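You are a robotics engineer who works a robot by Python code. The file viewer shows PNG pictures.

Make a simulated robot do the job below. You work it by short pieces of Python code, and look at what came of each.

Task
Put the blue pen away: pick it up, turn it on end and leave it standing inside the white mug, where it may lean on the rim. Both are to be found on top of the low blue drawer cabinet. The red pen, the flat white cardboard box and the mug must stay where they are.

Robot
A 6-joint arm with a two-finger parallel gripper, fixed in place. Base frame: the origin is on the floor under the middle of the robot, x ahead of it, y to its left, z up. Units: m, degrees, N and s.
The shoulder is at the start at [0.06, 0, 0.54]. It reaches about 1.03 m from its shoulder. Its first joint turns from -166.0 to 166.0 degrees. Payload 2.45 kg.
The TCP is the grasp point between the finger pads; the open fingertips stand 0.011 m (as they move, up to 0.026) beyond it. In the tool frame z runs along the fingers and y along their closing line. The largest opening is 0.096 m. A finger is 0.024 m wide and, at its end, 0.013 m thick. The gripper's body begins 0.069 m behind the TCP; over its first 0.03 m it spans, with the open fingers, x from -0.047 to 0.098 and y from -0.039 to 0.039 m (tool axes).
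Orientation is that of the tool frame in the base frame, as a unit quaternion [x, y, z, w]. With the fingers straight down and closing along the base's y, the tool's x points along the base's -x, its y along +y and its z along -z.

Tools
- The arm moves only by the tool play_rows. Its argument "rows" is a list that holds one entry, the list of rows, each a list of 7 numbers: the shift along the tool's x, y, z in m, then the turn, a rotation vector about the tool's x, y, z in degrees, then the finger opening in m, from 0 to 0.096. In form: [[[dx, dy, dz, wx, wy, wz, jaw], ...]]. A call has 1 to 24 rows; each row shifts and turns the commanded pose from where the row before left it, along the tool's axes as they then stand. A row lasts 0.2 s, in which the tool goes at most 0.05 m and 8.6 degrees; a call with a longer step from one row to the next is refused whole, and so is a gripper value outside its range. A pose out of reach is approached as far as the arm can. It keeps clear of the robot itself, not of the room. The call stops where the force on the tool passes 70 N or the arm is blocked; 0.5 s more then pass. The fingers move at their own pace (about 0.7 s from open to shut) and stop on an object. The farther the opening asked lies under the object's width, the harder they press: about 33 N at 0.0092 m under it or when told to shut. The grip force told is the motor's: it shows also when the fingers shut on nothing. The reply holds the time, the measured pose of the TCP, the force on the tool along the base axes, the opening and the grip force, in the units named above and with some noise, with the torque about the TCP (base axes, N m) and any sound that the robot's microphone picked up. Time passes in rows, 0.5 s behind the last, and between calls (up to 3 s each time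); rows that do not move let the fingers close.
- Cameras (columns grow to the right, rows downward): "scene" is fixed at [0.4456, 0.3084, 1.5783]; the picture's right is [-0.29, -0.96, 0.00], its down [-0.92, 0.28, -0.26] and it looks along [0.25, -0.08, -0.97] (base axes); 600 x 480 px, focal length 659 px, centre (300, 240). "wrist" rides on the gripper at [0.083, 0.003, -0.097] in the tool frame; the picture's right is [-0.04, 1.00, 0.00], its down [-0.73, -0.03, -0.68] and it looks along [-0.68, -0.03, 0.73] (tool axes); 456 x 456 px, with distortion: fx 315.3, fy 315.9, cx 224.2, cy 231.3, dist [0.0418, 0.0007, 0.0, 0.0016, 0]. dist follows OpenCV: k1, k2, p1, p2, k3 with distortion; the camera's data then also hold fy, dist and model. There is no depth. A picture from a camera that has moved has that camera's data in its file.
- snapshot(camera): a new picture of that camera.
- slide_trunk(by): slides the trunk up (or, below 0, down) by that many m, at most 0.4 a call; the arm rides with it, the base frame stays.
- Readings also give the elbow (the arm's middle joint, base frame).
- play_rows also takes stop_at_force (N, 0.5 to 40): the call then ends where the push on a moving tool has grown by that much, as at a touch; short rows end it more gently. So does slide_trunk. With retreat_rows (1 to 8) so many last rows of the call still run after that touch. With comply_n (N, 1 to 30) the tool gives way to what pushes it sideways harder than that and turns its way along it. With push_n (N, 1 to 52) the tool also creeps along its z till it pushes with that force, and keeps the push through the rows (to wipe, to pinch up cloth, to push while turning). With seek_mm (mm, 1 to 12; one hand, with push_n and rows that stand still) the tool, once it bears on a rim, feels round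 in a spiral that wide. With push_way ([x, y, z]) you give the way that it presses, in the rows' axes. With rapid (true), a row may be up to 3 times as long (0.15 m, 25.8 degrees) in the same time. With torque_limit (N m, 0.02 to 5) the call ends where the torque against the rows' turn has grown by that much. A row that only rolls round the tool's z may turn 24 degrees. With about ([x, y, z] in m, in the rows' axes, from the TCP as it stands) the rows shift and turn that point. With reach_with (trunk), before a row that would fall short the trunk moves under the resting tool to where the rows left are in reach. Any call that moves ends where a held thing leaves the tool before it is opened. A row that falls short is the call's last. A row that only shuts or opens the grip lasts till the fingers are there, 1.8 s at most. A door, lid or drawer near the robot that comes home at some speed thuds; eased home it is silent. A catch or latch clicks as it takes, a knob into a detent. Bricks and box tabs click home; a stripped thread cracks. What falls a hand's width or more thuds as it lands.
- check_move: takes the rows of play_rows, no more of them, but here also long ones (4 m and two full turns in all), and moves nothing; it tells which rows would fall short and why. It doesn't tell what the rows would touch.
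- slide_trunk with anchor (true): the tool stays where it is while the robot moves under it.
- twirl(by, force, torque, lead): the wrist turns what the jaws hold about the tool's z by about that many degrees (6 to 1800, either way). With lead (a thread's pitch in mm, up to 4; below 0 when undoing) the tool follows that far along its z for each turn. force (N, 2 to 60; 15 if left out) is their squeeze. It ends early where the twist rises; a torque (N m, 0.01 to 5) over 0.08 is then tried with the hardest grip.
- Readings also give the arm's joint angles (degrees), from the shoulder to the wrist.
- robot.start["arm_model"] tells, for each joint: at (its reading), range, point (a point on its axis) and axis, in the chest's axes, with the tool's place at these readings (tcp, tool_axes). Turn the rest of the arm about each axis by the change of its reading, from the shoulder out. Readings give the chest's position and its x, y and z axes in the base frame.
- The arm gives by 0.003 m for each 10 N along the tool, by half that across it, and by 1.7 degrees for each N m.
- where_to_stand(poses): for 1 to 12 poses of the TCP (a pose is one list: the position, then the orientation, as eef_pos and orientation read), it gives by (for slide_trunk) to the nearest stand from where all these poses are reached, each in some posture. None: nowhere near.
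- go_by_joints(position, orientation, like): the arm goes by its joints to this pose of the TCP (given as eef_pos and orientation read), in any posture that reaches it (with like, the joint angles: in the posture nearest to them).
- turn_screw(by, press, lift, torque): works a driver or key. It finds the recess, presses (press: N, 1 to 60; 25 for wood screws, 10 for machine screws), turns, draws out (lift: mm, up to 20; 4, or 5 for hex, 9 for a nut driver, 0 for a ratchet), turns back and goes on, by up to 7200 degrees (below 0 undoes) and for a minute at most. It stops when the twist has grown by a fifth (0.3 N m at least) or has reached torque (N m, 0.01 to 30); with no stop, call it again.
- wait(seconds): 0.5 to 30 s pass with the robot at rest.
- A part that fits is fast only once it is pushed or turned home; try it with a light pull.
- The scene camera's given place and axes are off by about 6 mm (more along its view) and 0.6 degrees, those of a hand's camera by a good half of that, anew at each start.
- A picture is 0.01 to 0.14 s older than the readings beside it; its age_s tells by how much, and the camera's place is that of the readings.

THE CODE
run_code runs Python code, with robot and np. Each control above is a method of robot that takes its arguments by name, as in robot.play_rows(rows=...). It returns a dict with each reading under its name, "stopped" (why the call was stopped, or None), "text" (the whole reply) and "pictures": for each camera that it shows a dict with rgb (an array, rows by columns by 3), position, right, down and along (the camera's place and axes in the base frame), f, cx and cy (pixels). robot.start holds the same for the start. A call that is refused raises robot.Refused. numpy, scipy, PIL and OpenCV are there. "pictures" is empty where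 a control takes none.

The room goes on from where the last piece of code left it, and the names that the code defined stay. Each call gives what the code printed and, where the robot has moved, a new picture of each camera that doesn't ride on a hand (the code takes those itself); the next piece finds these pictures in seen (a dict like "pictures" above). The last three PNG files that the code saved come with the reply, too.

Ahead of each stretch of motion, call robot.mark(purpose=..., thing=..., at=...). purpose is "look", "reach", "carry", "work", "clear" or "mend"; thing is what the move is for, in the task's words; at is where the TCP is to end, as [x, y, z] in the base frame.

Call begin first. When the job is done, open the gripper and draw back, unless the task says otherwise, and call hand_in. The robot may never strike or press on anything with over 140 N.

Request:
begin()

```text
The code runs in /workdir/runs/start0.
t: 0.0
eef_pos: [0.2537, 0.3707, 0.9277]
orientation: [-0.001, 1.0, 0.001, 0.001]
force: [0.2, -0.8, -0.8]
moment: [0.0, 0.0, -0.01]
gripper_width: 0.0962
finger_force: 0.2
joint angles: [-62.5, 6.7, 0.0, 57.9, 0.0, 115.2, 62.4]
elbow: [0.1021, 0.0786, 0.9493]
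trunk travel left (down, up): [-0.075, 0.075]
chest position: [0.0003, -0.0005, 0.5413]
chest axes: [[1.0, 0.0004, 0.0], [-0.0004, 1.0, -0.0002], [0.0, 0.0002, 1.0]]
at 0 s; pictures: scene
```

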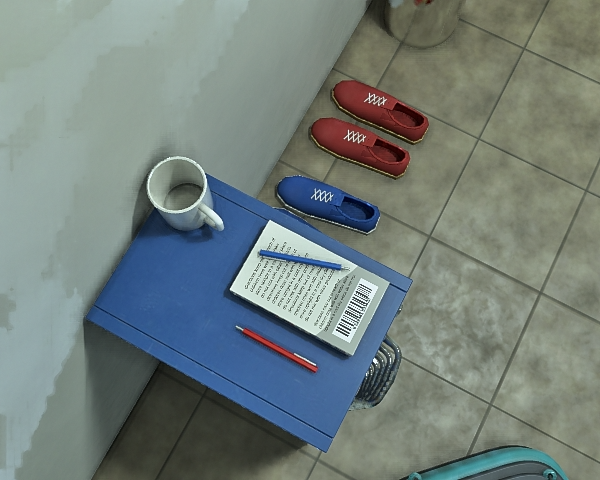

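```python
from PIL import Image
import cv2, json
S=robot.start
print({k:(v if k!='pictures' else None) for k,v in S.items()})
sc=S['pictures']['scene']
print({k:v for k,v in sc.items() if k!='rgb'})
im=Image.fromarray(sc['rgb'])
im.crop((70,130,430,470)).resize((1440,1360),Image.BICUBIC).save('a.png')
w=robot.snapshot(camera='wrist')
print(w.keys())
wp=w['pictures']['wrist']
print({k:v for k,v in wp.items() if k!='rgb'})
Image.fromarray(wp['rgb']).resize((912,912),Image.BICUBIC).save('b.png')
```

```text
{'stopped': None, 'text': 't: 0.0\neef_pos: [0.2537, 0.3707, 0.9277]\norientation: [-0.001, 1.0, 0.001, 0.001]\nforce: [0.2, -0.8, -0.8]\nmoment: [0.0, 0.0, -0.01]\ngripper_width: 0.0962\nfinger_force: 0.2\njoint angles: [-62.5, 6.7, 0.0, 57.9, 0.0, 115.2, 62.4]\nelbow: [0.1021, 0.0786, 0.9493]\ntrunk travel left (down, up): [-0.075, 0.075]\nchest position: [0.0003, -0.0005, 0.5413]\nchest axes: [[1.0, 0.0004, 0.0], [-0.0004, 1.0, -0.0002], [0.0, 0.0002, 1.0]]', 't': 0.0, 'eef_pos': [0.2537, 0.3707, 0.9277], 'orientation': [-0.001, 1.0, 0.001, 0.001], 'force': [0.2, -0.8, -0.8], 'moment': [0.0, 0.0, -0.01], 'gripper_width': 0.0962, 'finger_force': 0.2, 'joint angles': [-62.5, 6.7, 0.0, 57.9, 0.0, 115.2, 62.4], 'elbow': [0.1021, 0.0786, 0.9493], 'trunk travel left (down, up)': [-0.075, 0.075], 'chest position': [0.0003, -0.0005, 0.5413], 'chest axes': [[1.0, 0.0004, 0.0], [-0.0004, 1.0, -0.0002], [0.0, 0.0002, 1.0]], 'pictures': None, 'arm_model': {'at': [-62.45, 6.66, 0.0, 57.88, -0.01, 115.16, 62.42], 'range': [[-164.0, 164.0], [-84.0, 118.0], [0.0, 0.0], [2.0, 147.0], [-164.0, 164.0], [-115.0, 115.0], [-172.0, 172.0]], 'point': [[0.06, -0.0001, -0.1749], [0.06, -0.0001, 0.0001], [0.0667, 0.0127, 0.124], [0.1007, 0.0778, 0.4086], [0.144, 0.1609, 0.4976], [0.2531, 0.3699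, 0.61], [0.2533, 0.3702, 0.54]], 'axis': [[0.0, 0.0002, -1.0], [-0.8866, 0.4625, 0.0001], [0.0, 0.0, 0.0], [-0.8866, 0.4625, 0.0001], [0.4176, 0.8004, 0.4301], [-0.8866, 0.4626, 0.0], [0.0025, 0.0048, -1.0]], 'slides': [False, False, False, False, False, False, False], 'tcp': [0.2537, 0.371, 0.3884], 'tool_axes': [[-1.0, -0.0005, -0.0025], [-0.0006, 1.0, 0.0048], [0.0025, 0.0048, -1.0]]}}
{'position': array([0.4456, 0.3084, 1.5783]), 'right': array([-0.2922, -0.9563,  0.    ]), 'down': array([-0.9236,  0.2822, -0.2594]), 'along': array([ 0.2481, -0.0758, -0.9658]), 'f': 659.4, 'cx': 300.0, 'cy': 240.0, 'age_s': 0.052}
dict_keys(['stopped', 'text', 'taken', 'pictures'])
{'position': array([0.171 , 0.3746, 1.0246]), 'right': array([0.0383, 0.9992, 0.0036]), 'down': array([ 0.7328, -0.0305,  0.6798]), 'along': array([ 0.6794, -0.0234, -0.7334]), 'f': 315.3, 'cx': 224.2, 'cy': 231.3, 'fy': 315.9, 'dist': array([0.0418, 0.0007, 0.    , 0.0016, 0.    ]), 'model': 'radial', 'age_s': 0.025}
at 0 s; pictures: a.png, b.png
```

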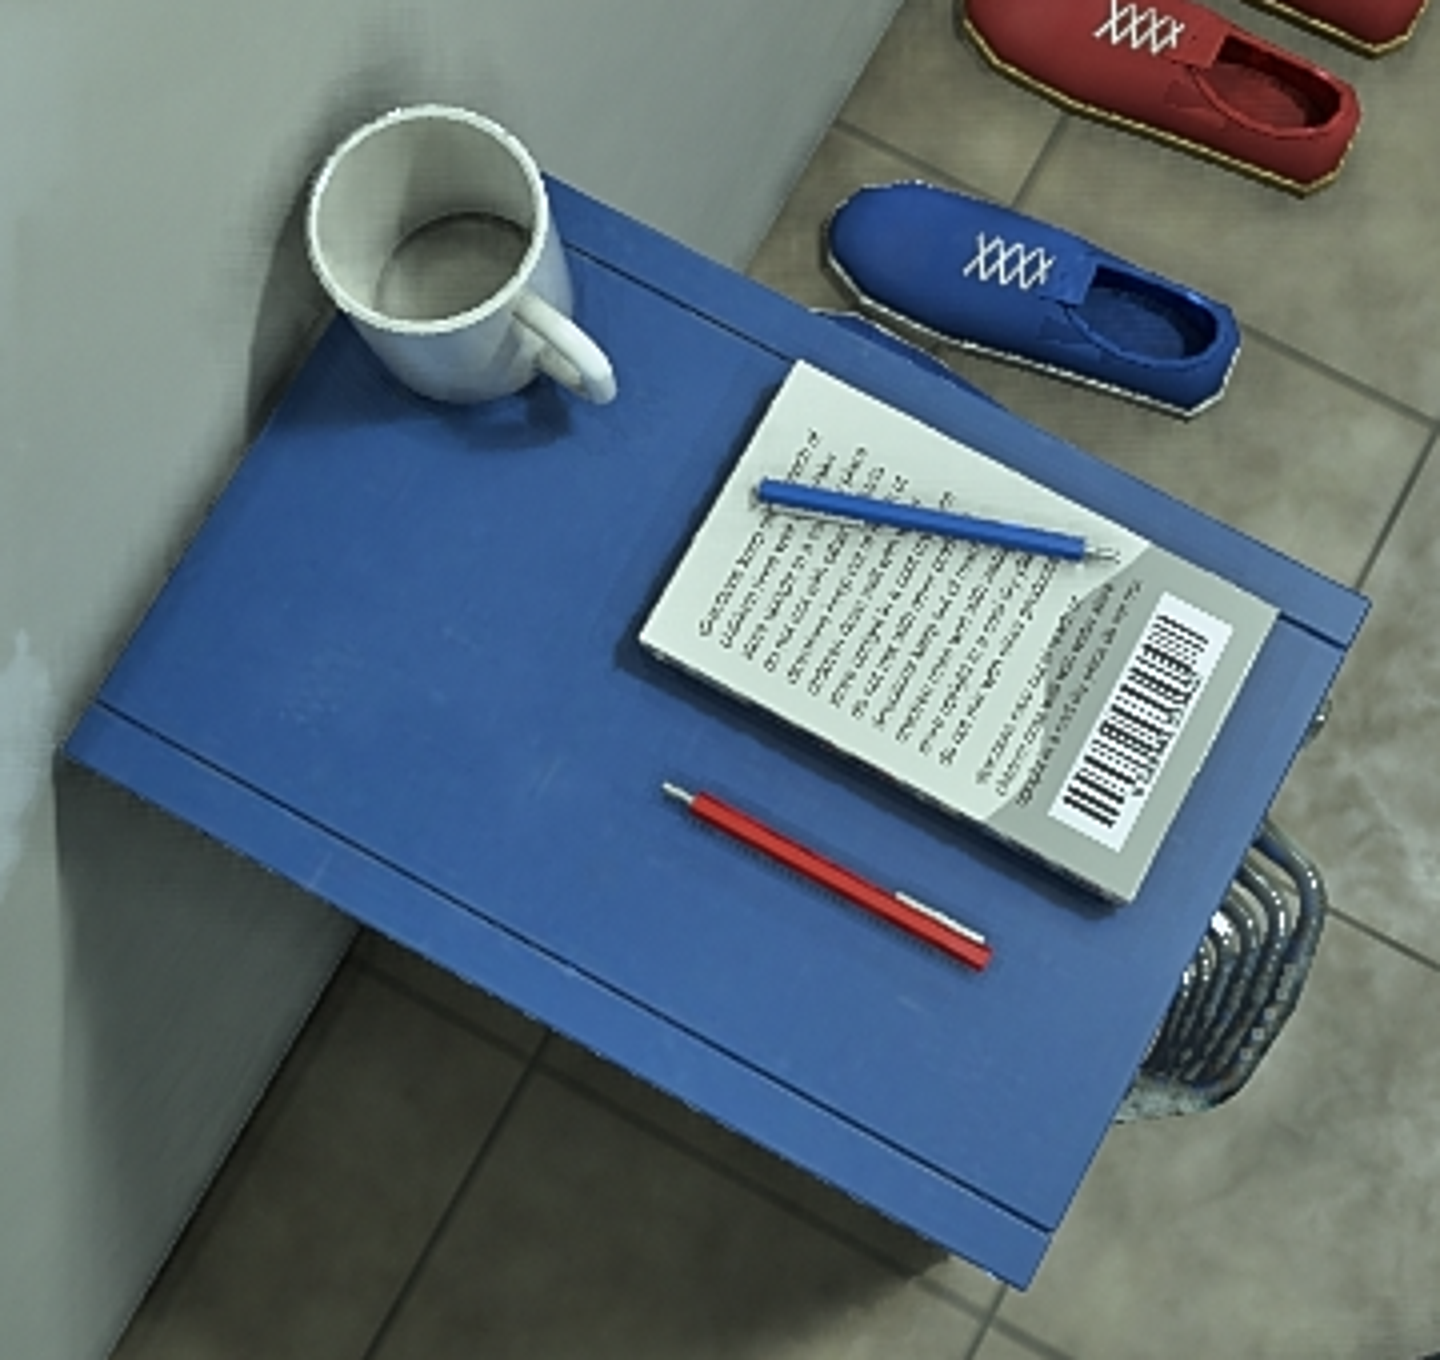

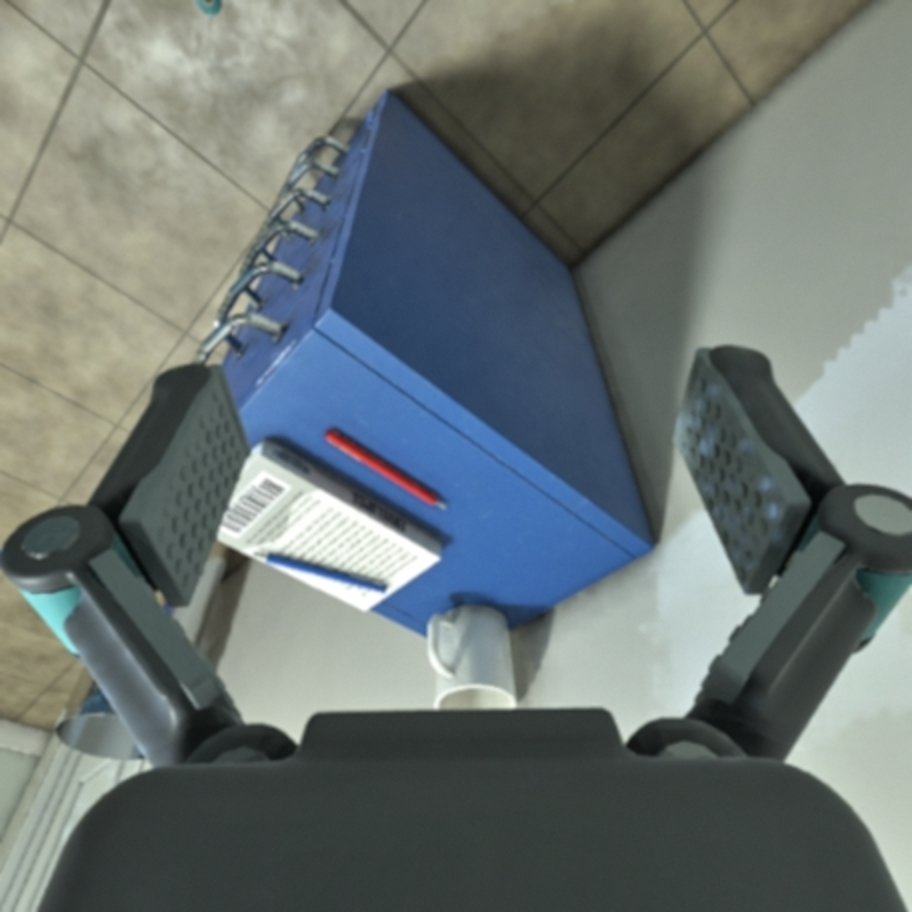

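```python
from scipy.spatial.transform import Rotation as Rot
np.set_printoptions(precision=4,suppress=True)
def ray(c,u,v):
    if 'dist' in c:
        K=np.array([[c['f'],0,c['cx']],[0,c['fy'],c['cy']],[0,0,1]])
        x,y=cv2.undistortPoints(np.array([[[u,v]]],float),K,np.array(c['dist']))[0,0]
    else:
        x=(u-c['cx'])/c['f'];y=(v-c['cy'])/c['f']
    d=np.array(c['along'])+x*np.array(c['right'])+y*np.array(c['down'])
    return np.array(c['position']),d/np.linalg.norm(d)
def proj(c,P):
    q=np.array(P)-c['position']
    x,y,z=q@c['right'],q@c['down'],q@c['along']
    if 'dist' in c:
        K=np.array([[c['f'],0,c['cx']],[0,c['fy'],c['cy']],[0,0,1]])
        return cv2.projectPoints(np.array([[x,y,z]]),np.zeros(3),np.zeros(3),K,np.array(c['dist']))[0][0,0]
    return np.array([c['cx']+c['f']*x/z,c['cy']+c['f']*y/z])
def tri(*rs):
    A=np.zeros((3,3));b=np.zeros(3)
    for o,d in rs:
        M=np.eye(3)-np.outer(d,d);A+=M;b+=M@o
    P=np.linalg.solve(A,b)
    return P,[round(float(np.linalg.norm(np.cross(P-o,d))),4) for o,d in rs]
def onz(r,z):
    o,d=r;return o+d*(z-o[2])/d[2]
S4=lambda x,y:ray(sc,x/4+70,y/4+130)
W2=lambda x,y:ray(wp,x/2,y/2)
for n,a,b in [('A',(1028,1290),(328,308)),('B',(65,750),(655,545)),('redtip',(664,788),(446,508)),('redend',(988,960),(328,434)),('boxcorner',(640,636),(440,557)),('boxfar',(801,360),(365,611)),('boxnear',(1132,900),(256,450)),('blueend',(760,490),(385,587)),('bluefront',(1085,549),(268,558))]:
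    print(n,*tri(S4(*a),W2(*b)))
def crop(c,x0,y0,x1,y1,s,fn):
    Image.fromarray(c['rgb']).crop((x0,y0,x1,y1)).resize(((x1-x0)*s,(y1-y0)*s),Image.BICUBIC).save(fn)
crop(wp,100,200,280,370,7,'b.png')
crop(sc,240,230,360,290,10,'a.png')
crop(sc,135,145,235,245,10,'c.png')
```

```text
A [0.3893 0.2851 0.6273] [0.0016, 0.0016]
B [0.6725 0.5658 0.6142] [0.0013, 0.0013]
redtip [0.5919 0.3587 0.6311] [0.0011, 0.0011]
redend [0.4998 0.2659 0.6312] [0.0008, 0.0008]
boxcorner [0.6449 0.3512 0.6449] [0.0014, 0.0014]
boxfar [0.7268 0.2681 0.6472] [0.0002, 0.0002]
boxnear [0.5034 0.2108 0.6448] [0.0023, 0.0023]
blueend [0.6828 0.2951 0.6501] [0.0015, 0.0015]
bluefront [0.6269 0.1912 0.6545] [0.0001, 0.0001]
at 0 s; pictures: b.png, a.png, c.png
```

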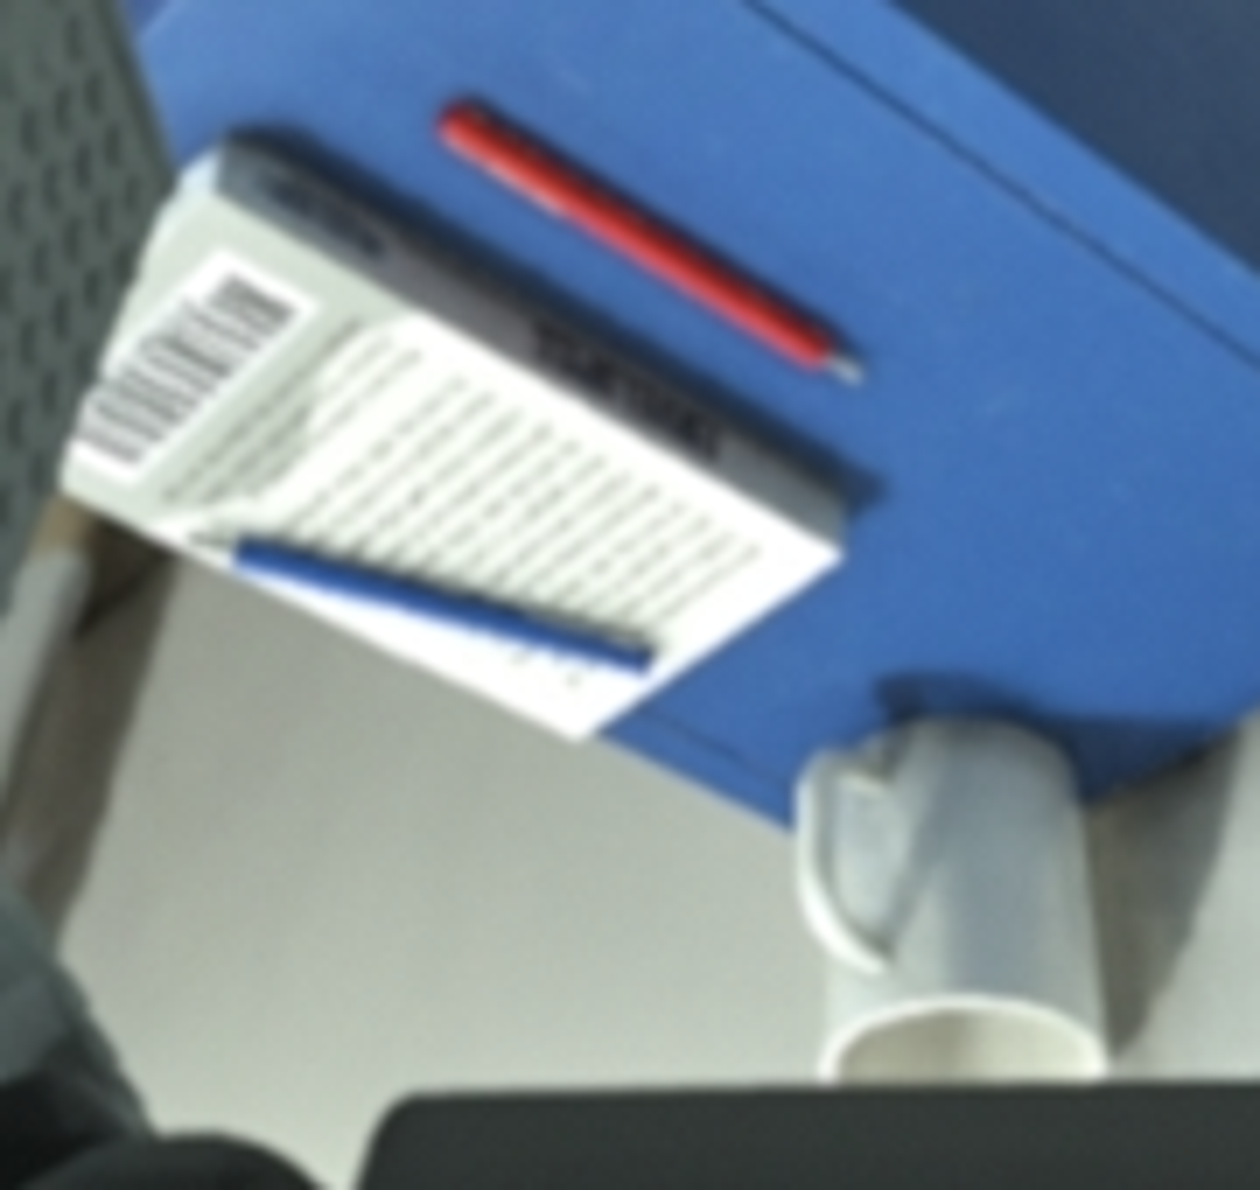

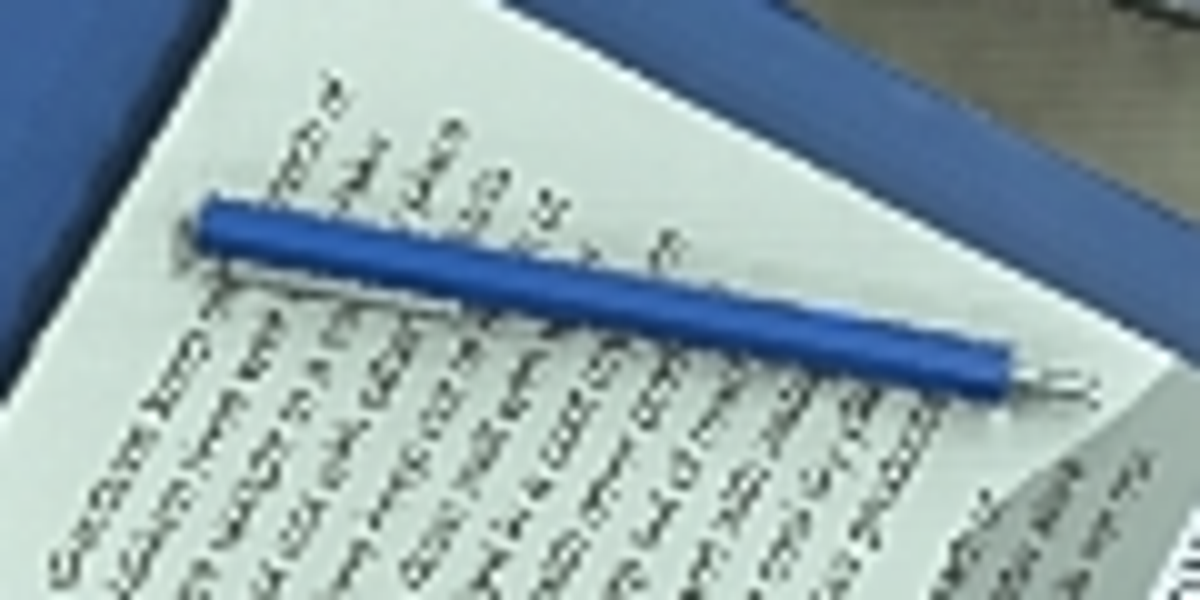

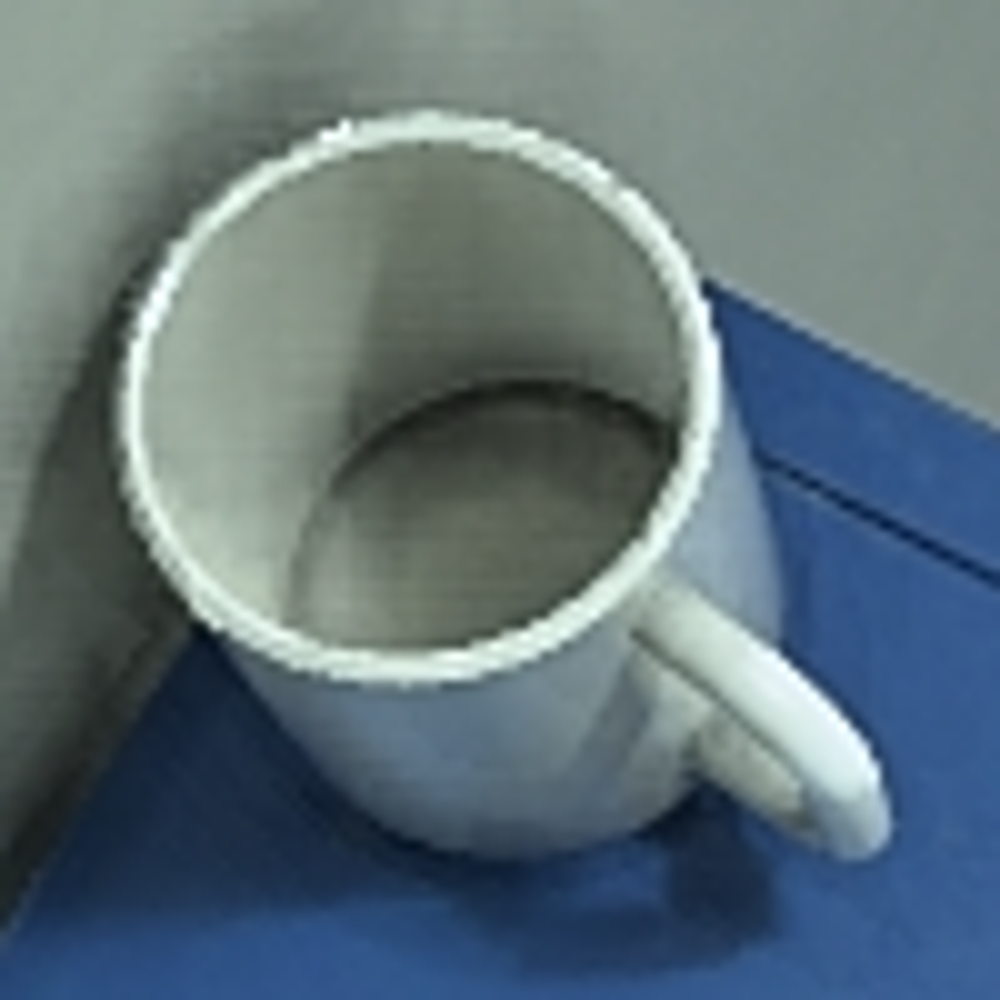

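```python
from scipy.optimize import least_squares
Sm=lambda x,y:ray(sc,x/10+135,y/10+145)
Sp=lambda x,y:ray(sc,x/10+240,y/10+230)
W7=lambda x,y:ray(wp,x/7+100,y/7+200)
rim_s=[(430,112),(118,400),(720,380),(410,686),(200,215),(630,190),(640,595),(200,608)]
rim_w=[(820,1075),(1110,1070),(970,994),(870,1018),(1060,1015)]
def fitc(rs,z):
    P=np.array([onz(r,z)[:2] for r in rs])
    s=least_squares(lambda p:np.linalg.norm(P-p[:2],axis=1)-p[2],[*P.mean(0),0.04])
    return s.x,np.abs(s.fun).max()
for z in [0.70,0.71,0.72,0.73,0.74]:
    print(z,fitc([Sm(*p) for p in rim_s],z),fitc([W7(*p) for p in rim_w],z))
bot=[(515,860),(785,610),(350,805),(660,815)]
for z in [0.62,0.625,0.63]:
    print('bot',z,fitc([Sm(*p) for p in bot],z), fitc([Sm(*p) for p in [(290,600),(330,485),(420,405),(530,380),(660,410)]],z+0.006))
print(tri(Sp(200,226),W7(652,660)),tri(Sp(1010,373),W7(236,551)),tri(Sp(1100,392),W7(190,540)))
for n,p in [('A',(1028,1290)),('B',(65,750)),('C',(1372,600))]: print(n,onz(S4(*p),0.625))
# floor points
print(onz(W2(577,268),0),onz(W2(880,0),0),onz(S4(360,935),0),onz(S4(110,1358),0),onz(S4(905,0),0))
print(tri(W2(388,52),S4(1005,1290)), tri(W2(522,215),S4(545,1040)))
```

```text
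0.7 (array([0.799 , 0.3819, 0.0427]), np.float64(0.0007123878816902365)) (array([0.8298, 0.3799, 0.0446]), np.float64(0.0017004138390308496))
0.71 (array([0.795 , 0.381 , 0.0422]), np.float64(0.0007042768958608892)) (array([0.8095, 0.3797, 0.0432]), np.float64(0.0016480289407197896))
0.72 (array([0.791 , 0.3802, 0.0418]), np.float64(0.0006961659104087817)) (array([0.7892, 0.3795, 0.0418]), np.float64(0.0015956440416179593))
0.73 (array([0.7869, 0.3794, 0.0413]), np.float64(0.0006880549246964449)) (array([0.7689, 0.3794, 0.0405]), np.float64(0.0015432591438781368))
0.74 (array([0.7829, 0.3785, 0.0408]), np.float64(0.0006799439390754031)) (array([0.7486, 0.3792, 0.0391]), np.float64(0.001490874245581246))
bot 0.62 (array([0.794 , 0.3819, 0.0401]), np.float64(0.00013945153315161884)) (array([0.7923, 0.3806, 0.0361]), np.float64(0.00034578059710815845))
bot 0.625 (array([0.7922, 0.3815, 0.0399]), np.float64(0.00013872393459353483)) (array([0.7905, 0.3802, 0.0359]), np.float64(0.0003439650946485684))
bot 0.63 (array([0.7904, 0.3812, 0.0397]), np.float64(0.0001379963360472955)) (array([0.7886, 0.3798, 0.0357]), np.float64(0.00034214959226337716))
(array([0.6822, 0.2958, 0.6523]), [0.0008, 0.0008]) (array([0.6269, 0.1911, 0.6539]), [0.0004, 0.0004]) (array([0.6205, 0.1802, 0.6549]), [0.0001, 0.0001])
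A [0.3897 0.2866 0.625 ]
B [0.6698 0.5642 0.625 ]
C [0.5835 0.0922 0.625 ]
[0.6751 0.5796 0.    ] [0.3314 0.9283 0.    ] [0.6584 0.5887 0.    ] [0.4701 0.7808 0.    ] [1.1365 0.1075 0.    ]
(array([ 0.3562,  0.2855, -0.0187]), [0.001, 0.001]) (array([0.5642, 0.4858, 0.0432]), [0.0088, 0.0088])
at 0 s; pictures: none, as the robot has not moved
```

```python
from scipy.spatial.transform import Slerp
AM=S['arm_model']
def fk(q,chest=0.5413):
    R=np.eye(3);t=np.zeros(3);pts=[]
    for i in range(7):
        ax=np.array(AM['axis'][i]);p=np.array(AM['point'][i])
        pts.append(R@p+t+[0,0,chest])
        if np.linalg.norm(ax)<.5: continue
        Ri=Rot.from_rotvec(ax/np.linalg.norm(ax)*np.radians(q[i]-AM['at'][i])).as_matrix()
        t=t+R@(p-Ri@p);R=R@Ri
    return R@np.array(AM['tcp'])+t+[0,0,chest],R@np.array(AM['tool_axes']).T,pts
def ik(P,R,q0,chest=0.5413):
    idx=[0,1,3,4,5,6]
    def f(x):
        q=np.zeros(7);q[idx]=x;p,r,_=fk(q,chest)
        return np.r_[(p-P)*100,Rot.from_matrix(r@R.T).as_rotvec()*30]
    s=least_squares(f,np.array(q0)[idx]);q=np.zeros(7);q[idx]=s.x
    return q,np.abs(s.fun).max()
def Rtool(az,pitch):
    # pitch 0: fingers down, tool x along azimuth az; pitch 90: fingers level along az, tool x up
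    a=np.radians(az);t=np.radians(pitch);h=np.array([np.cos(a),np.sin(a),0]);up=np.array([0,0,1.])
    z=h*np.sin(t)-up*np.cos(t);x=h*np.cos(t)+up*np.sin(t)
    return np.c_[x,np.cross(z,x),z]
def mkrows(P0,R0,poses):
    rows=[]
    for P,R,j in poses:
        rows.append([*map(float,R0.T@(P-P0)),*map(float,Rot.from_matrix(R0.T@R).as_rotvec(degrees=True)),float(j)]);P0,R0=P,R
    return rows
def pose(r): return np.array(r['eef_pos']),Rot.from_quat(r['orientation']).as_matrix()
E=np.array([0.6822,0.2958,0.652]);T=np.array([0.6205,0.1802,0.652]);u=(E-T)/np.linalg.norm(E-T);az=np.degrees(np.arctan2(u[1],u[0]));print(az,np.linalg.norm(E-T))
G=E-0.014*u;G[2]=0.674
M=np.array([0.791,0.380,0.72])
for ch in [0.5413,0.58,0.6163]:
    q=np.array([-24,50,0,40,0,95,140.])
    print('chest',ch)
    for n,P,R in [('pre',G+[0,0,0.05],Rtool(az,0)),('g',G,Rtool(az,0)),('l',G+[0,0,0.06],Rtool(az,15)),('l2',G+[0.02,0.02,0.12],Rtool(58,40)),('l3',G+[0.07,0.06,0.17],Rtool(55,60)),('over',M+[0.006,0.008,0.14],Rtool(52,75)),('in',M+[0.006,0.008,0.032],Rtool(52,75))]:
        q,e=ik(P,R,q,ch);print(n,q.round(1),round(e,3))
ps=[[*P,*Rot.from_matrix(R).as_quat()] for P,R in [(G+[0,0,0.05],Rtool(az,0)),(G,Rtool(az,0)),(M+[0.006,0.008,0.14],Rtool(52,75)),(M+[0.006,0.008,0.032],Rtool(52,75))]]
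print(robot.where_to_stand(poses=[[float(x) for x in p] for p in ps])['text'])
P0,R0=pose(S)
N=22
ss=lambda t:t*t*(3-2*t)
poses=[]
for i in range(1,N+1):
    s=ss(i/N);poses.append((P0+(G+[0,0,0.05]-P0)*s,Rtool(180+(az-180)*s,0),0.096+(0.035-0.096)*s))
rows=mkrows(P0,R0,poses)
print(np.abs(np.array(rows)).max(0))
print(robot.check_move(rows=[rows])['text'])
```

```text
61.909508465323654 0.1310353005872845
chest 0.5413
pre [-24.7  43.1   0.   33.5  -0.  103.4 142.8] 0.0
g [-24.7  39.7   0.   47.5  -0.   92.9 142.8] 0.0
l [-21.6  32.    0.   52.8   9.7  83.8 139.6] 0.0
l2 [-18.1  24.3   0.   62.7  27.5  63.1 134.1] 0.0
l3 [-18.   26.8   0.   60.1  44.2  48.4 126.5] 0.0
over [-19.9  33.1   0.   55.5  61.4  35.7 114.6] 0.0
in [-19.9  33.3   0.   71.2  84.9  31.   86.7] 0.0
chest 0.58
pre [-24.7  40.1   0.   44.9  -0.   95.  142.8] 0.0
g [-24.7  38.8   0.   54.7  -0.   86.5 142.8] 0.0
l [-21.6  30.9   0.   60.3   9.9  77.4 138.5] 0.0
l2 [-18.1  23.6   0.   69.5  29.2  57.7 130.7] 0.0
l3 [-18.   26.2   0.   67.   48.5  44.1 120.3] 0.0
over [-19.9  32.6   0.   62.1  69.6  33.2 104.8] 0.0
in [-19.9  34.5   0.   75.1  93.4  30.9  76.9] 0.0
chest 0.6163
pre [-24.7  39.    0.   52.3  -0.   88.7 142.8] 0.0
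g [-24.7  38.9   0.   60.   -0.   81.1 142.8] 0.0
l [-21.6  30.7   0.   66.   10.1  71.9 137.5] 0.0
l2 [-18.1  23.6   0.   74.9  31.1  53.  127.4] 0.0
l3 [-18.   26.1   0.   72.4  53.1  40.7 114.1] 0.0
over [-19.9  32.7   0.   67.3  77.6  31.7  95.3] 0.0
in [-19.9  36.    0.   78.1 100.7  31.5  68.2] 0.0
by: None
[0.0255 0.0249 0.0139 0.1153 0.1139 8.0294 0.0956]
every row is in reach
at 0 s; pictures: scene
```

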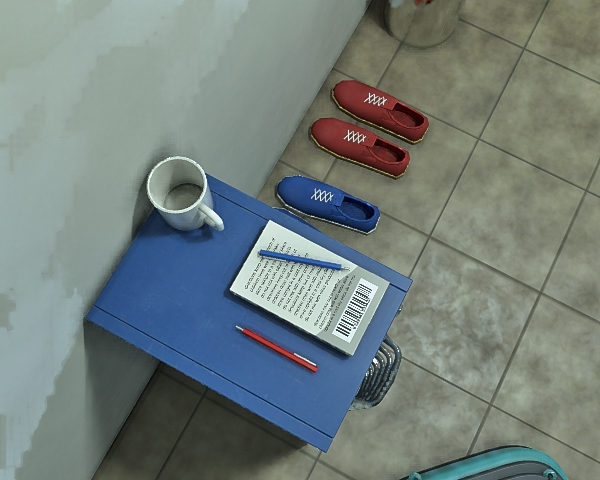

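```python
for p in ps:
    print(np.round(p,3),robot.where_to_stand(poses=[[float(x) for x in p]])['text'])
key=[(G+[0,0,0.05],Rtool(az,0),0.035),(G,Rtool(az,0),0.035),(G+[0,0,0.06],Rtool(az,15),0.0),(G+[0.02,0.02,0.12],Rtool(58,40),0),(G+[0.07,0.06,0.17],Rtool(55,60),0),(M+[0.006,0.008,0.14],Rtool(52,75),0),(M+[0.006,0.008,0.032],Rtool(52,75),0)]
print(robot.check_move(rows=[mkrows(P0,R0,key)])['text'])
```

```text
[0.676 0.283 0.724 0.858 0.514 0.    0.   ] by: None
[0.676 0.283 0.674 0.858 0.514 0.    0.   ] by: None
[ 0.797  0.388  0.86   0.713  0.348  0.547 -0.267] by: 0.0
[ 0.797  0.388  0.752  0.713  0.348  0.547 -0.267] by: 0.0
every row is in reach
at 0 s; pictures: scene
```

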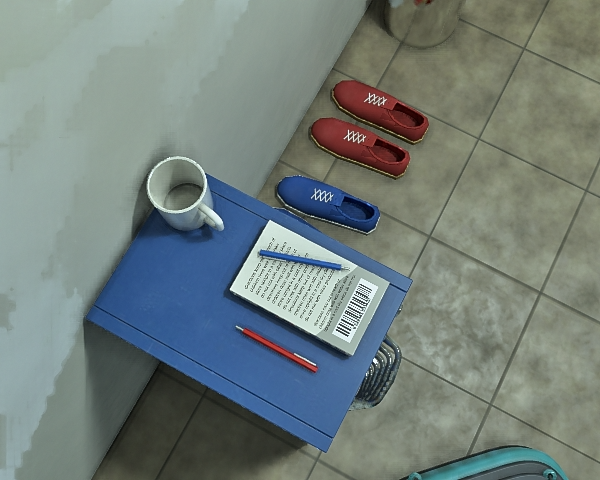

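```python
robot.mark(purpose='reach',thing='blue pen',at=[float(x) for x in G])
r=robot.play_rows(rows=[rows]);print(r['text'])
w1=robot.snapshot(camera='wrist')['pictures']['wrist']
print({k:v for k,v in w1.items() if k!='rgb'})
Image.fromarray(w1['rgb']).resize((1368,1368),Image.BICUBIC).save('b.png')
```

```text
t: 5.4
eef_pos: [0.6753, 0.2833, 0.7247]
orientation: [0.858, 0.514, 0.0, -0.002]
force: [-0.1, -0.4, 0.0]
moment: [0.0, 0.01, 0.01]
gripper_width: 0.0356
finger_force: 0.0
joint angles: [-24.7, 43.5, 0.0, 32.5, 0.1, 104.0, 142.8]
elbow: [0.3454, 0.1317, 0.8156]
joints allow a turn about the tool's z of: [30.0, -310.0]
trunk travel left (down, up): [-0.075, 0.075]
chest position: [0.0004, -0.0005, 0.5413]
chest axes: [[1.0, 0.0, -0.0002], [0.0, 1.0, -0.0002], [0.0002, 0.0002, 1.0]]
{'position': array([0.7179, 0.3542, 0.8207]), 'right': array([ 0.8638, -0.504 , -0.0034]), 'down': array([-0.3688, -0.6366,  0.6773]), 'along': array([-0.3435, -0.5837, -0.7357]), 'f': 315.3, 'cx': 224.2, 'cy': 231.3, 'fy': 315.9, 'dist': array([0.0418, 0.0007, 0.    , 0.0016, 0.    ]), 'model': 'radial', 'age_s': 0.023}
at 5 s; pictures: scene, b.png
```

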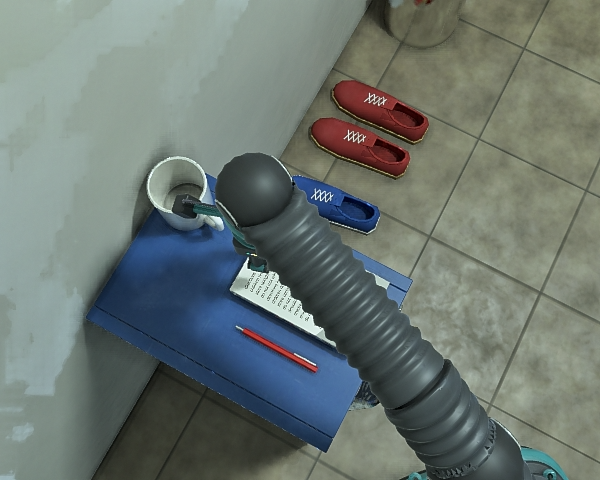

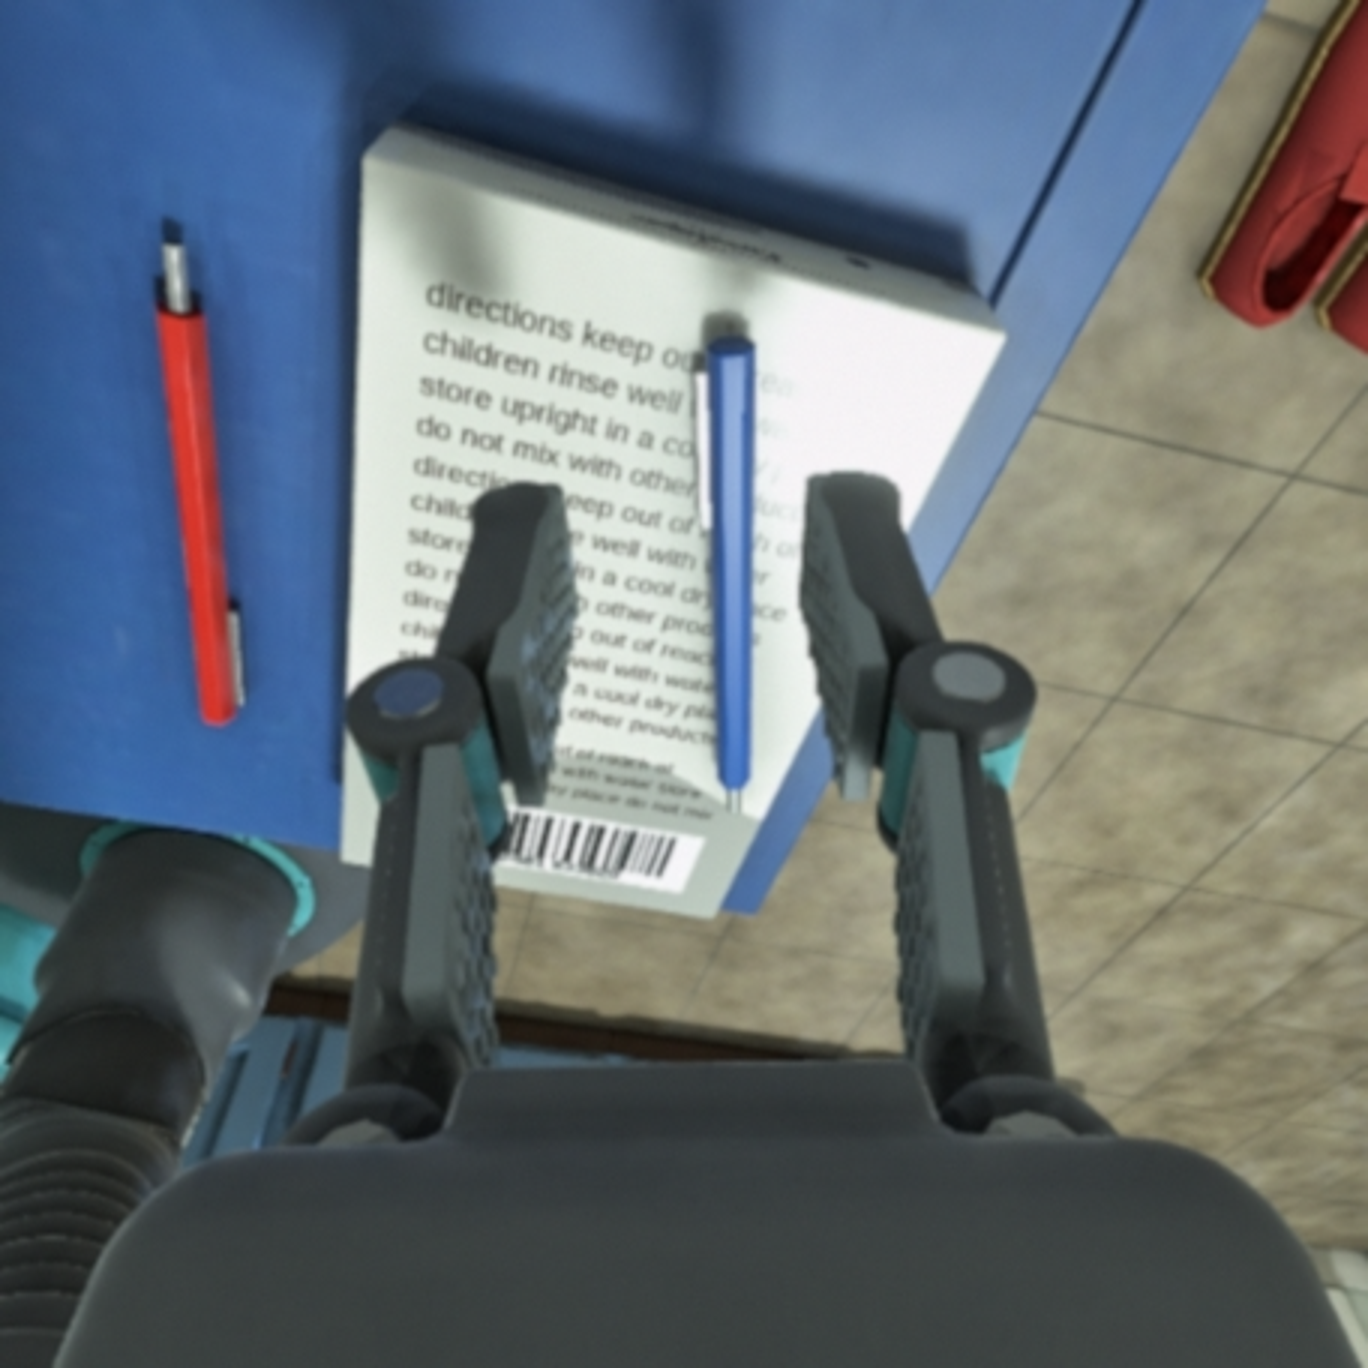

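```python
r1=r;s1=seen['scene']
f4=lambda x,y:(x/4+70,y/4+130); f7=lambda x,y:(x/7+100,y/7+200); f3=lambda x,y:(x/3,y/3); f2=lambda x,y:(x/2,y/2); fp=lambda x,y:(x/10+240,y/10+230)
obs={
'b1':{'s':f4(640,636),'w0':f7(842,555),'w1':f3(364,155)},
'b2':{'s':f4(801,360),'w0':f7(580,742),'w1':f3(1006,335)},
'b3':{'s':f4(1132,900),'w0':f7(218,188),'w1':f3(342,862)},
'b4':{'s':f4(1280,608),'w1':f3(716,918)},
'pe':{'s':fp(200,226),'w0':f7(652,660),'w1':f3(731,343)},
'pf':{'s':fp(1010,373),'w0':f7(236,551),'w1':f3(735,781)},
'rf':{'s':f4(697,803),'w0':f7(825,355),'w1':f3(181,311)},
're':{'s':f4(988,960),'w0':f7(447,122),'w1':f3(218,716)},
'rt':{'s':f4(664,788),'w0':f7(862,378),'w1':f3(174,243)},
'A':{'s':f4(1028,1290),'w0':f2(328,308)},
'B':{'s':f4(65,750),'w0':f2(655,545)},
'C':{'s':f4(1372,600),'w1':f3(755,913)},
}
cams={'s':sc,'w0':wp,'w1':w1};tool={'w0':pose(S),'w1':pose(r1)}
def adj(c,dp,dr,Rt=np.eye(3)):
    c=dict(c);Q=Rot.from_rotvec(Rt@dr).as_matrix();c['position']=c['position']+Rt@dp
    for k in('right','down','along'):c[k]=Q@c[k]
    return c
def getcams(x): return {k:(adj(c,x[0:3],x[3:6]) if k=='s' else adj(c,x[6:9],x[9:12],tool[k][1])) for k,c in cams.items()}
groups=[['b1','b2','b3','b4'],['pe','pf'],['rf','re','rt'],['A','B','C']]
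def res(x):
    names=list(obs);C=getcams(x);P=dict(zip(names,x[12:].reshape(-1,3)));o=[]
    for n in names:
        for k,uv in obs[n].items(): o+=list((proj(C[k],P[n])-uv)/0.6)
    o+=list(x[0:3]/0.005)+list(x[3:6]/np.radians(.45))+list(x[6:9]/0.0025)+list(x[9:12]/np.radians(.3))
    for g in groups:
        z=np.array([P[n][2] for n in g]);o+=list((z-z.mean())/0.0004)
    o.append((P['rf'][2]-P['A'][2]-0.0044)/0.0007);o.append((P['pe'][2]-P['b1'][2]-0.0044)/0.0007)
    return np.array(o)
x0=np.r_[np.zeros(12),np.concatenate([tri(*[ray(cams[k],*uv) for k,uv in obs[n].items()])[0] for n in obs])]
print(dict(zip(obs,x0[12:].reshape(-1,3))))
sol=least_squares(res,x0,x_scale=0.001);X=sol.x;cov=np.linalg.inv(sol.jac.T@sol.jac);sd=np.sqrt(np.diag(cov))
print('rms',np.sqrt(np.mean(sol.fun**2)),X[:12])
PT=dict(zip(obs,X[12:].reshape(-1,3)))
for n,s_ in zip(obs,sd[12:].reshape(-1,3)): print(n,PT[n],s_)
C=getcams(X);P1,R1=pose(r1)
print('pen in tool',R1.T@(PT['pe']-P1),R1.T@(PT['pf']-P1))
# finger tips in tool frame: intersect with pad planes y=+-w/2
for nm,c in [('raw',w1),('adj',C['w1'])]:
  for px,sg in [((558,487),-1),((808,478),1),((578,600),-1),((800,597),1),((545,803),-1),((845,798),1)]:
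    o,d=ray(c,*f3(*px));o=R1.T@(o-P1);d=R1.T@d
    print(nm,px,o+d*(sg*0.0178-o[1])/d[1], o+d*(0.011-o[0])/d[0])
crop(w1,140,90,320,290,7,'b.png')
```

```text
{'b1': array([0.6488, 0.3488, 0.6418]), 'b2': array([0.7307, 0.2667, 0.6467]), 'b3': array([0.5089, 0.209 , 0.6416]), 'b4': array([0.5929, 0.1251, 0.6422]), 'pe': array([0.6873, 0.293 , 0.6487]), 'pf': array([0.6327, 0.1877, 0.6494]), 'rf': array([0.5886, 0.3461, 0.6226]), 're': array([0.5049, 0.2617, 0.6236]), 'rt': array([0.5977, 0.3558, 0.6222]), 'A': array([0.3893, 0.2851, 0.6273]), 'B': array([0.6725, 0.5658, 0.6142]), 'C': array([0.5896, 0.0868, 0.6166])}
rms 0.5658925716319761 [ 0.0012 -0.0022 -0.0005 -0.0057 -0.003   0.0034  0.0013 -0.003  -0.0001
 -0.0026  0.0009  0.0058]
b1 [0.6494 0.3464 0.6411] [0.0011 0.0011 0.0029]
b2 [0.7331 0.2618 0.641 ] [0.0012 0.0013 0.0029]
b3 [0.5085 0.2059 0.6408] [0.0008 0.0007 0.0028]
b4 [0.593  0.1213 0.641 ] [0.001  0.0011 0.0028]
pe [0.6884 0.2893 0.6459] [0.0011 0.0011 0.0029]
pf [0.6326 0.1827 0.6462] [0.001  0.001  0.0029]
rf [0.5893 0.343  0.621 ] [0.001  0.0009 0.0029]
re [0.5047 0.2588 0.6214] [0.0008 0.0007 0.0029]
rt [0.5988 0.3526 0.6212] [0.0011 0.001  0.0029]
A [0.3931 0.2781 0.6158] [0.001  0.0009 0.0029]
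B [0.6741 0.5596 0.6154] [0.002  0.0019 0.0029]
C [0.5897 0.083  0.6155] [0.001  0.0013 0.0029]
pen in tool [0.0113 0.009  0.0788] [-0.109   0.0101  0.0782]
raw (558, 487) [ 0.0036 -0.0178  0.0402] [ 0.011  -0.0158  0.0274]
raw (808, 478) [0.0242 0.0178 0.0049] [0.011  0.021  0.0276]
raw (578, 600) [-0.0235 -0.0178  0.0457] [ 0.011  -0.0108 -0.0002]
raw (800, 597) [0.0068 0.0178 0.0046] [ 0.011  0.017 -0.001]
raw (545, 803) [-0.0176 -0.0178 -0.0089] [ 0.011  -0.0117 -0.0336]
raw (845, 798) [ 0.013   0.0178 -0.0356] [ 0.011   0.0182 -0.0339]
adj (558, 487) [ 0.0163 -0.0178  0.021 ] [ 0.011  -0.0192  0.03  ]
adj (808, 478) [0.0127 0.0178 0.0268] [0.011  0.0182 0.0297]
adj (578, 600) [-0.0064 -0.0178  0.0249] [ 0.011  -0.0142  0.0017]
adj (800, 597) [-0.0092  0.0178  0.0273] [0.011  0.0141 0.0007]
adj (545, 803) [-0.001  -0.0178 -0.022 ] [ 0.011  -0.0152 -0.0324]
adj (845, 798) [-0.002   0.0178 -0.0217] [ 0.011   0.0152 -0.0329]
at 5 s; pictures: b.png
```

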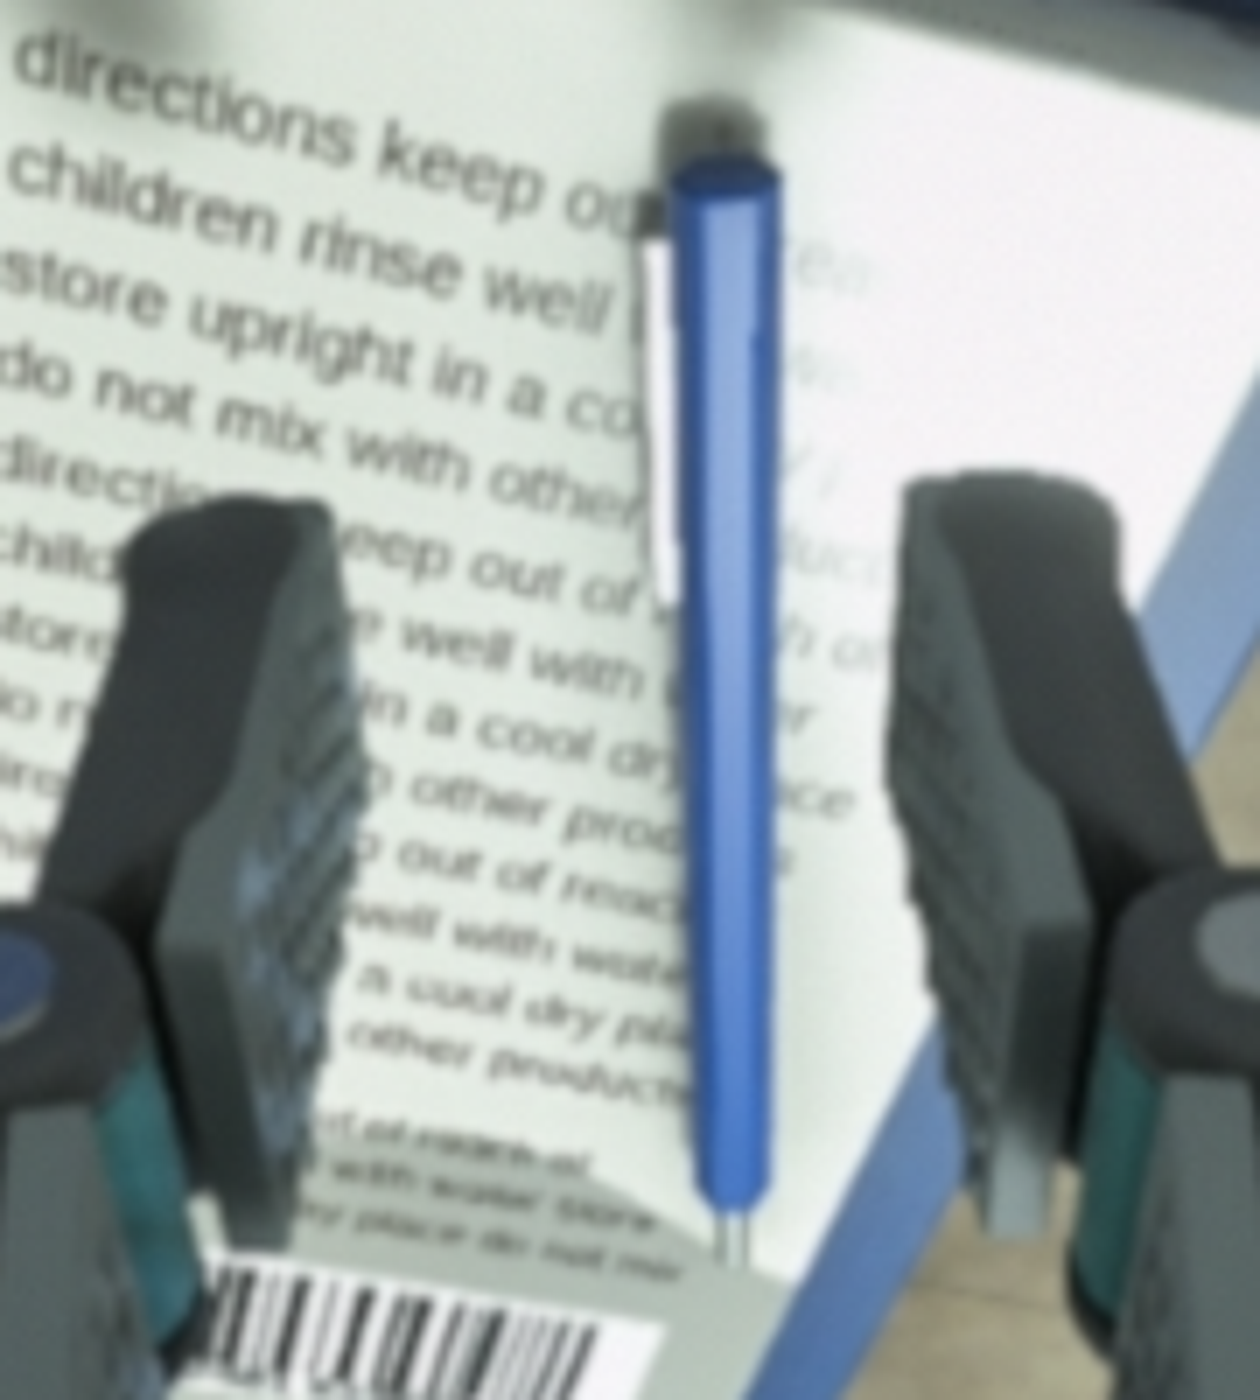

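```python
sA=C['s'];w0A=C['w0']
for z in [0.705,0.71,0.715,0.72]:
    print(z,fitc([ray(sA,x/10+135,y/10+145) for x,y in rim_s],z),fitc([ray(w0A,*f7(*p)) for p in rim_w],z))
print(fitc([ray(sA,x/10+135,y/10+145) for x,y in bot],0.6155))
u=PT['pe']-PT['pf'];u[2]=0;u/=np.linalg.norm(u);az=np.degrees(np.arctan2(u[1],u[0]));Rg=Rtool(az,0)
G=PT['pe']-0.0135*u-0.0005*Rg[:,1];G[2]=0.668;print(az,G)
Pa=np.array([G[0],G[1],0.677]);N=6;poses=[]
for i in range(1,N+1):
    s=ss(i/N);sl=ss(min(1,i/4));P=P1+(Pa-P1)*sl;P[2]=P1[2]+(Pa[2]-P1[2])*s
    poses.append((P,Rg,0.035+(0.026-0.035)*s))
robot.mark(purpose='reach',thing='blue pen',at=[float(x) for x in G])
r2=robot.play_rows(rows=[mkrows(P1,R1,poses)]);print(r2['text'])
w2=robot.snapshot(camera='wrist')['pictures']['wrist']
Image.fromarray(w2['rgb']).resize((1368,1368),Image.BICUBIC).save('b.png')
```

```text
0.705 (array([0.8007, 0.3754, 0.0425]), np.float64(0.000684983303092912)) (array([0.8172, 0.3739, 0.0438]), np.float64(0.0016534278257107834))
0.71 (array([0.7986, 0.375 , 0.0423]), np.float64(0.0006810594043330717)) (array([0.8071, 0.3738, 0.0431]), np.float64(0.0016275689405287758))
0.715 (array([0.7966, 0.3746, 0.042 ]), np.float64(0.0006771355056198122)) (array([0.7969, 0.3738, 0.0425]), np.float64(0.0016017100558152267))
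0.72 (array([0.7946, 0.3743, 0.0418]), np.float64(0.0006732116069907007)) (array([0.7868, 0.3737, 0.0418]), np.float64(0.0015758511708542436))
(array([0.7995, 0.3758, 0.0403]), np.float64(0.0001518736273193183))
62.38847474543783 [0.6817 0.2776 0.668 ]
t: 7.8
eef_pos: [0.6817, 0.2785, 0.6771]
orientation: [0.856, 0.517, 0.001, 0.001]
force: [0.4, 0.2, -0.5]
moment: [0.0, 0.0, -0.02]
gripper_width: 0.0261
finger_force: 0.2
joint angles: [-24.2, 40.7, 0.0, 44.9, -0.2, 94.3, 141.8]
elbow: [0.3345, 0.1231, 0.8262]
joints allow a turn about the tool's z of: [30.0, -310.0]
trunk travel left (down, up): [-0.075, 0.075]
chest position: [0.0004, -0.0006, 0.5413]
chest axes: [[1.0, 0.0, -0.0001], [0.0, 1.0, -0.0002], [0.0001, 0.0002, 1.0]]
at 8 s; pictures: scene, b.png
```

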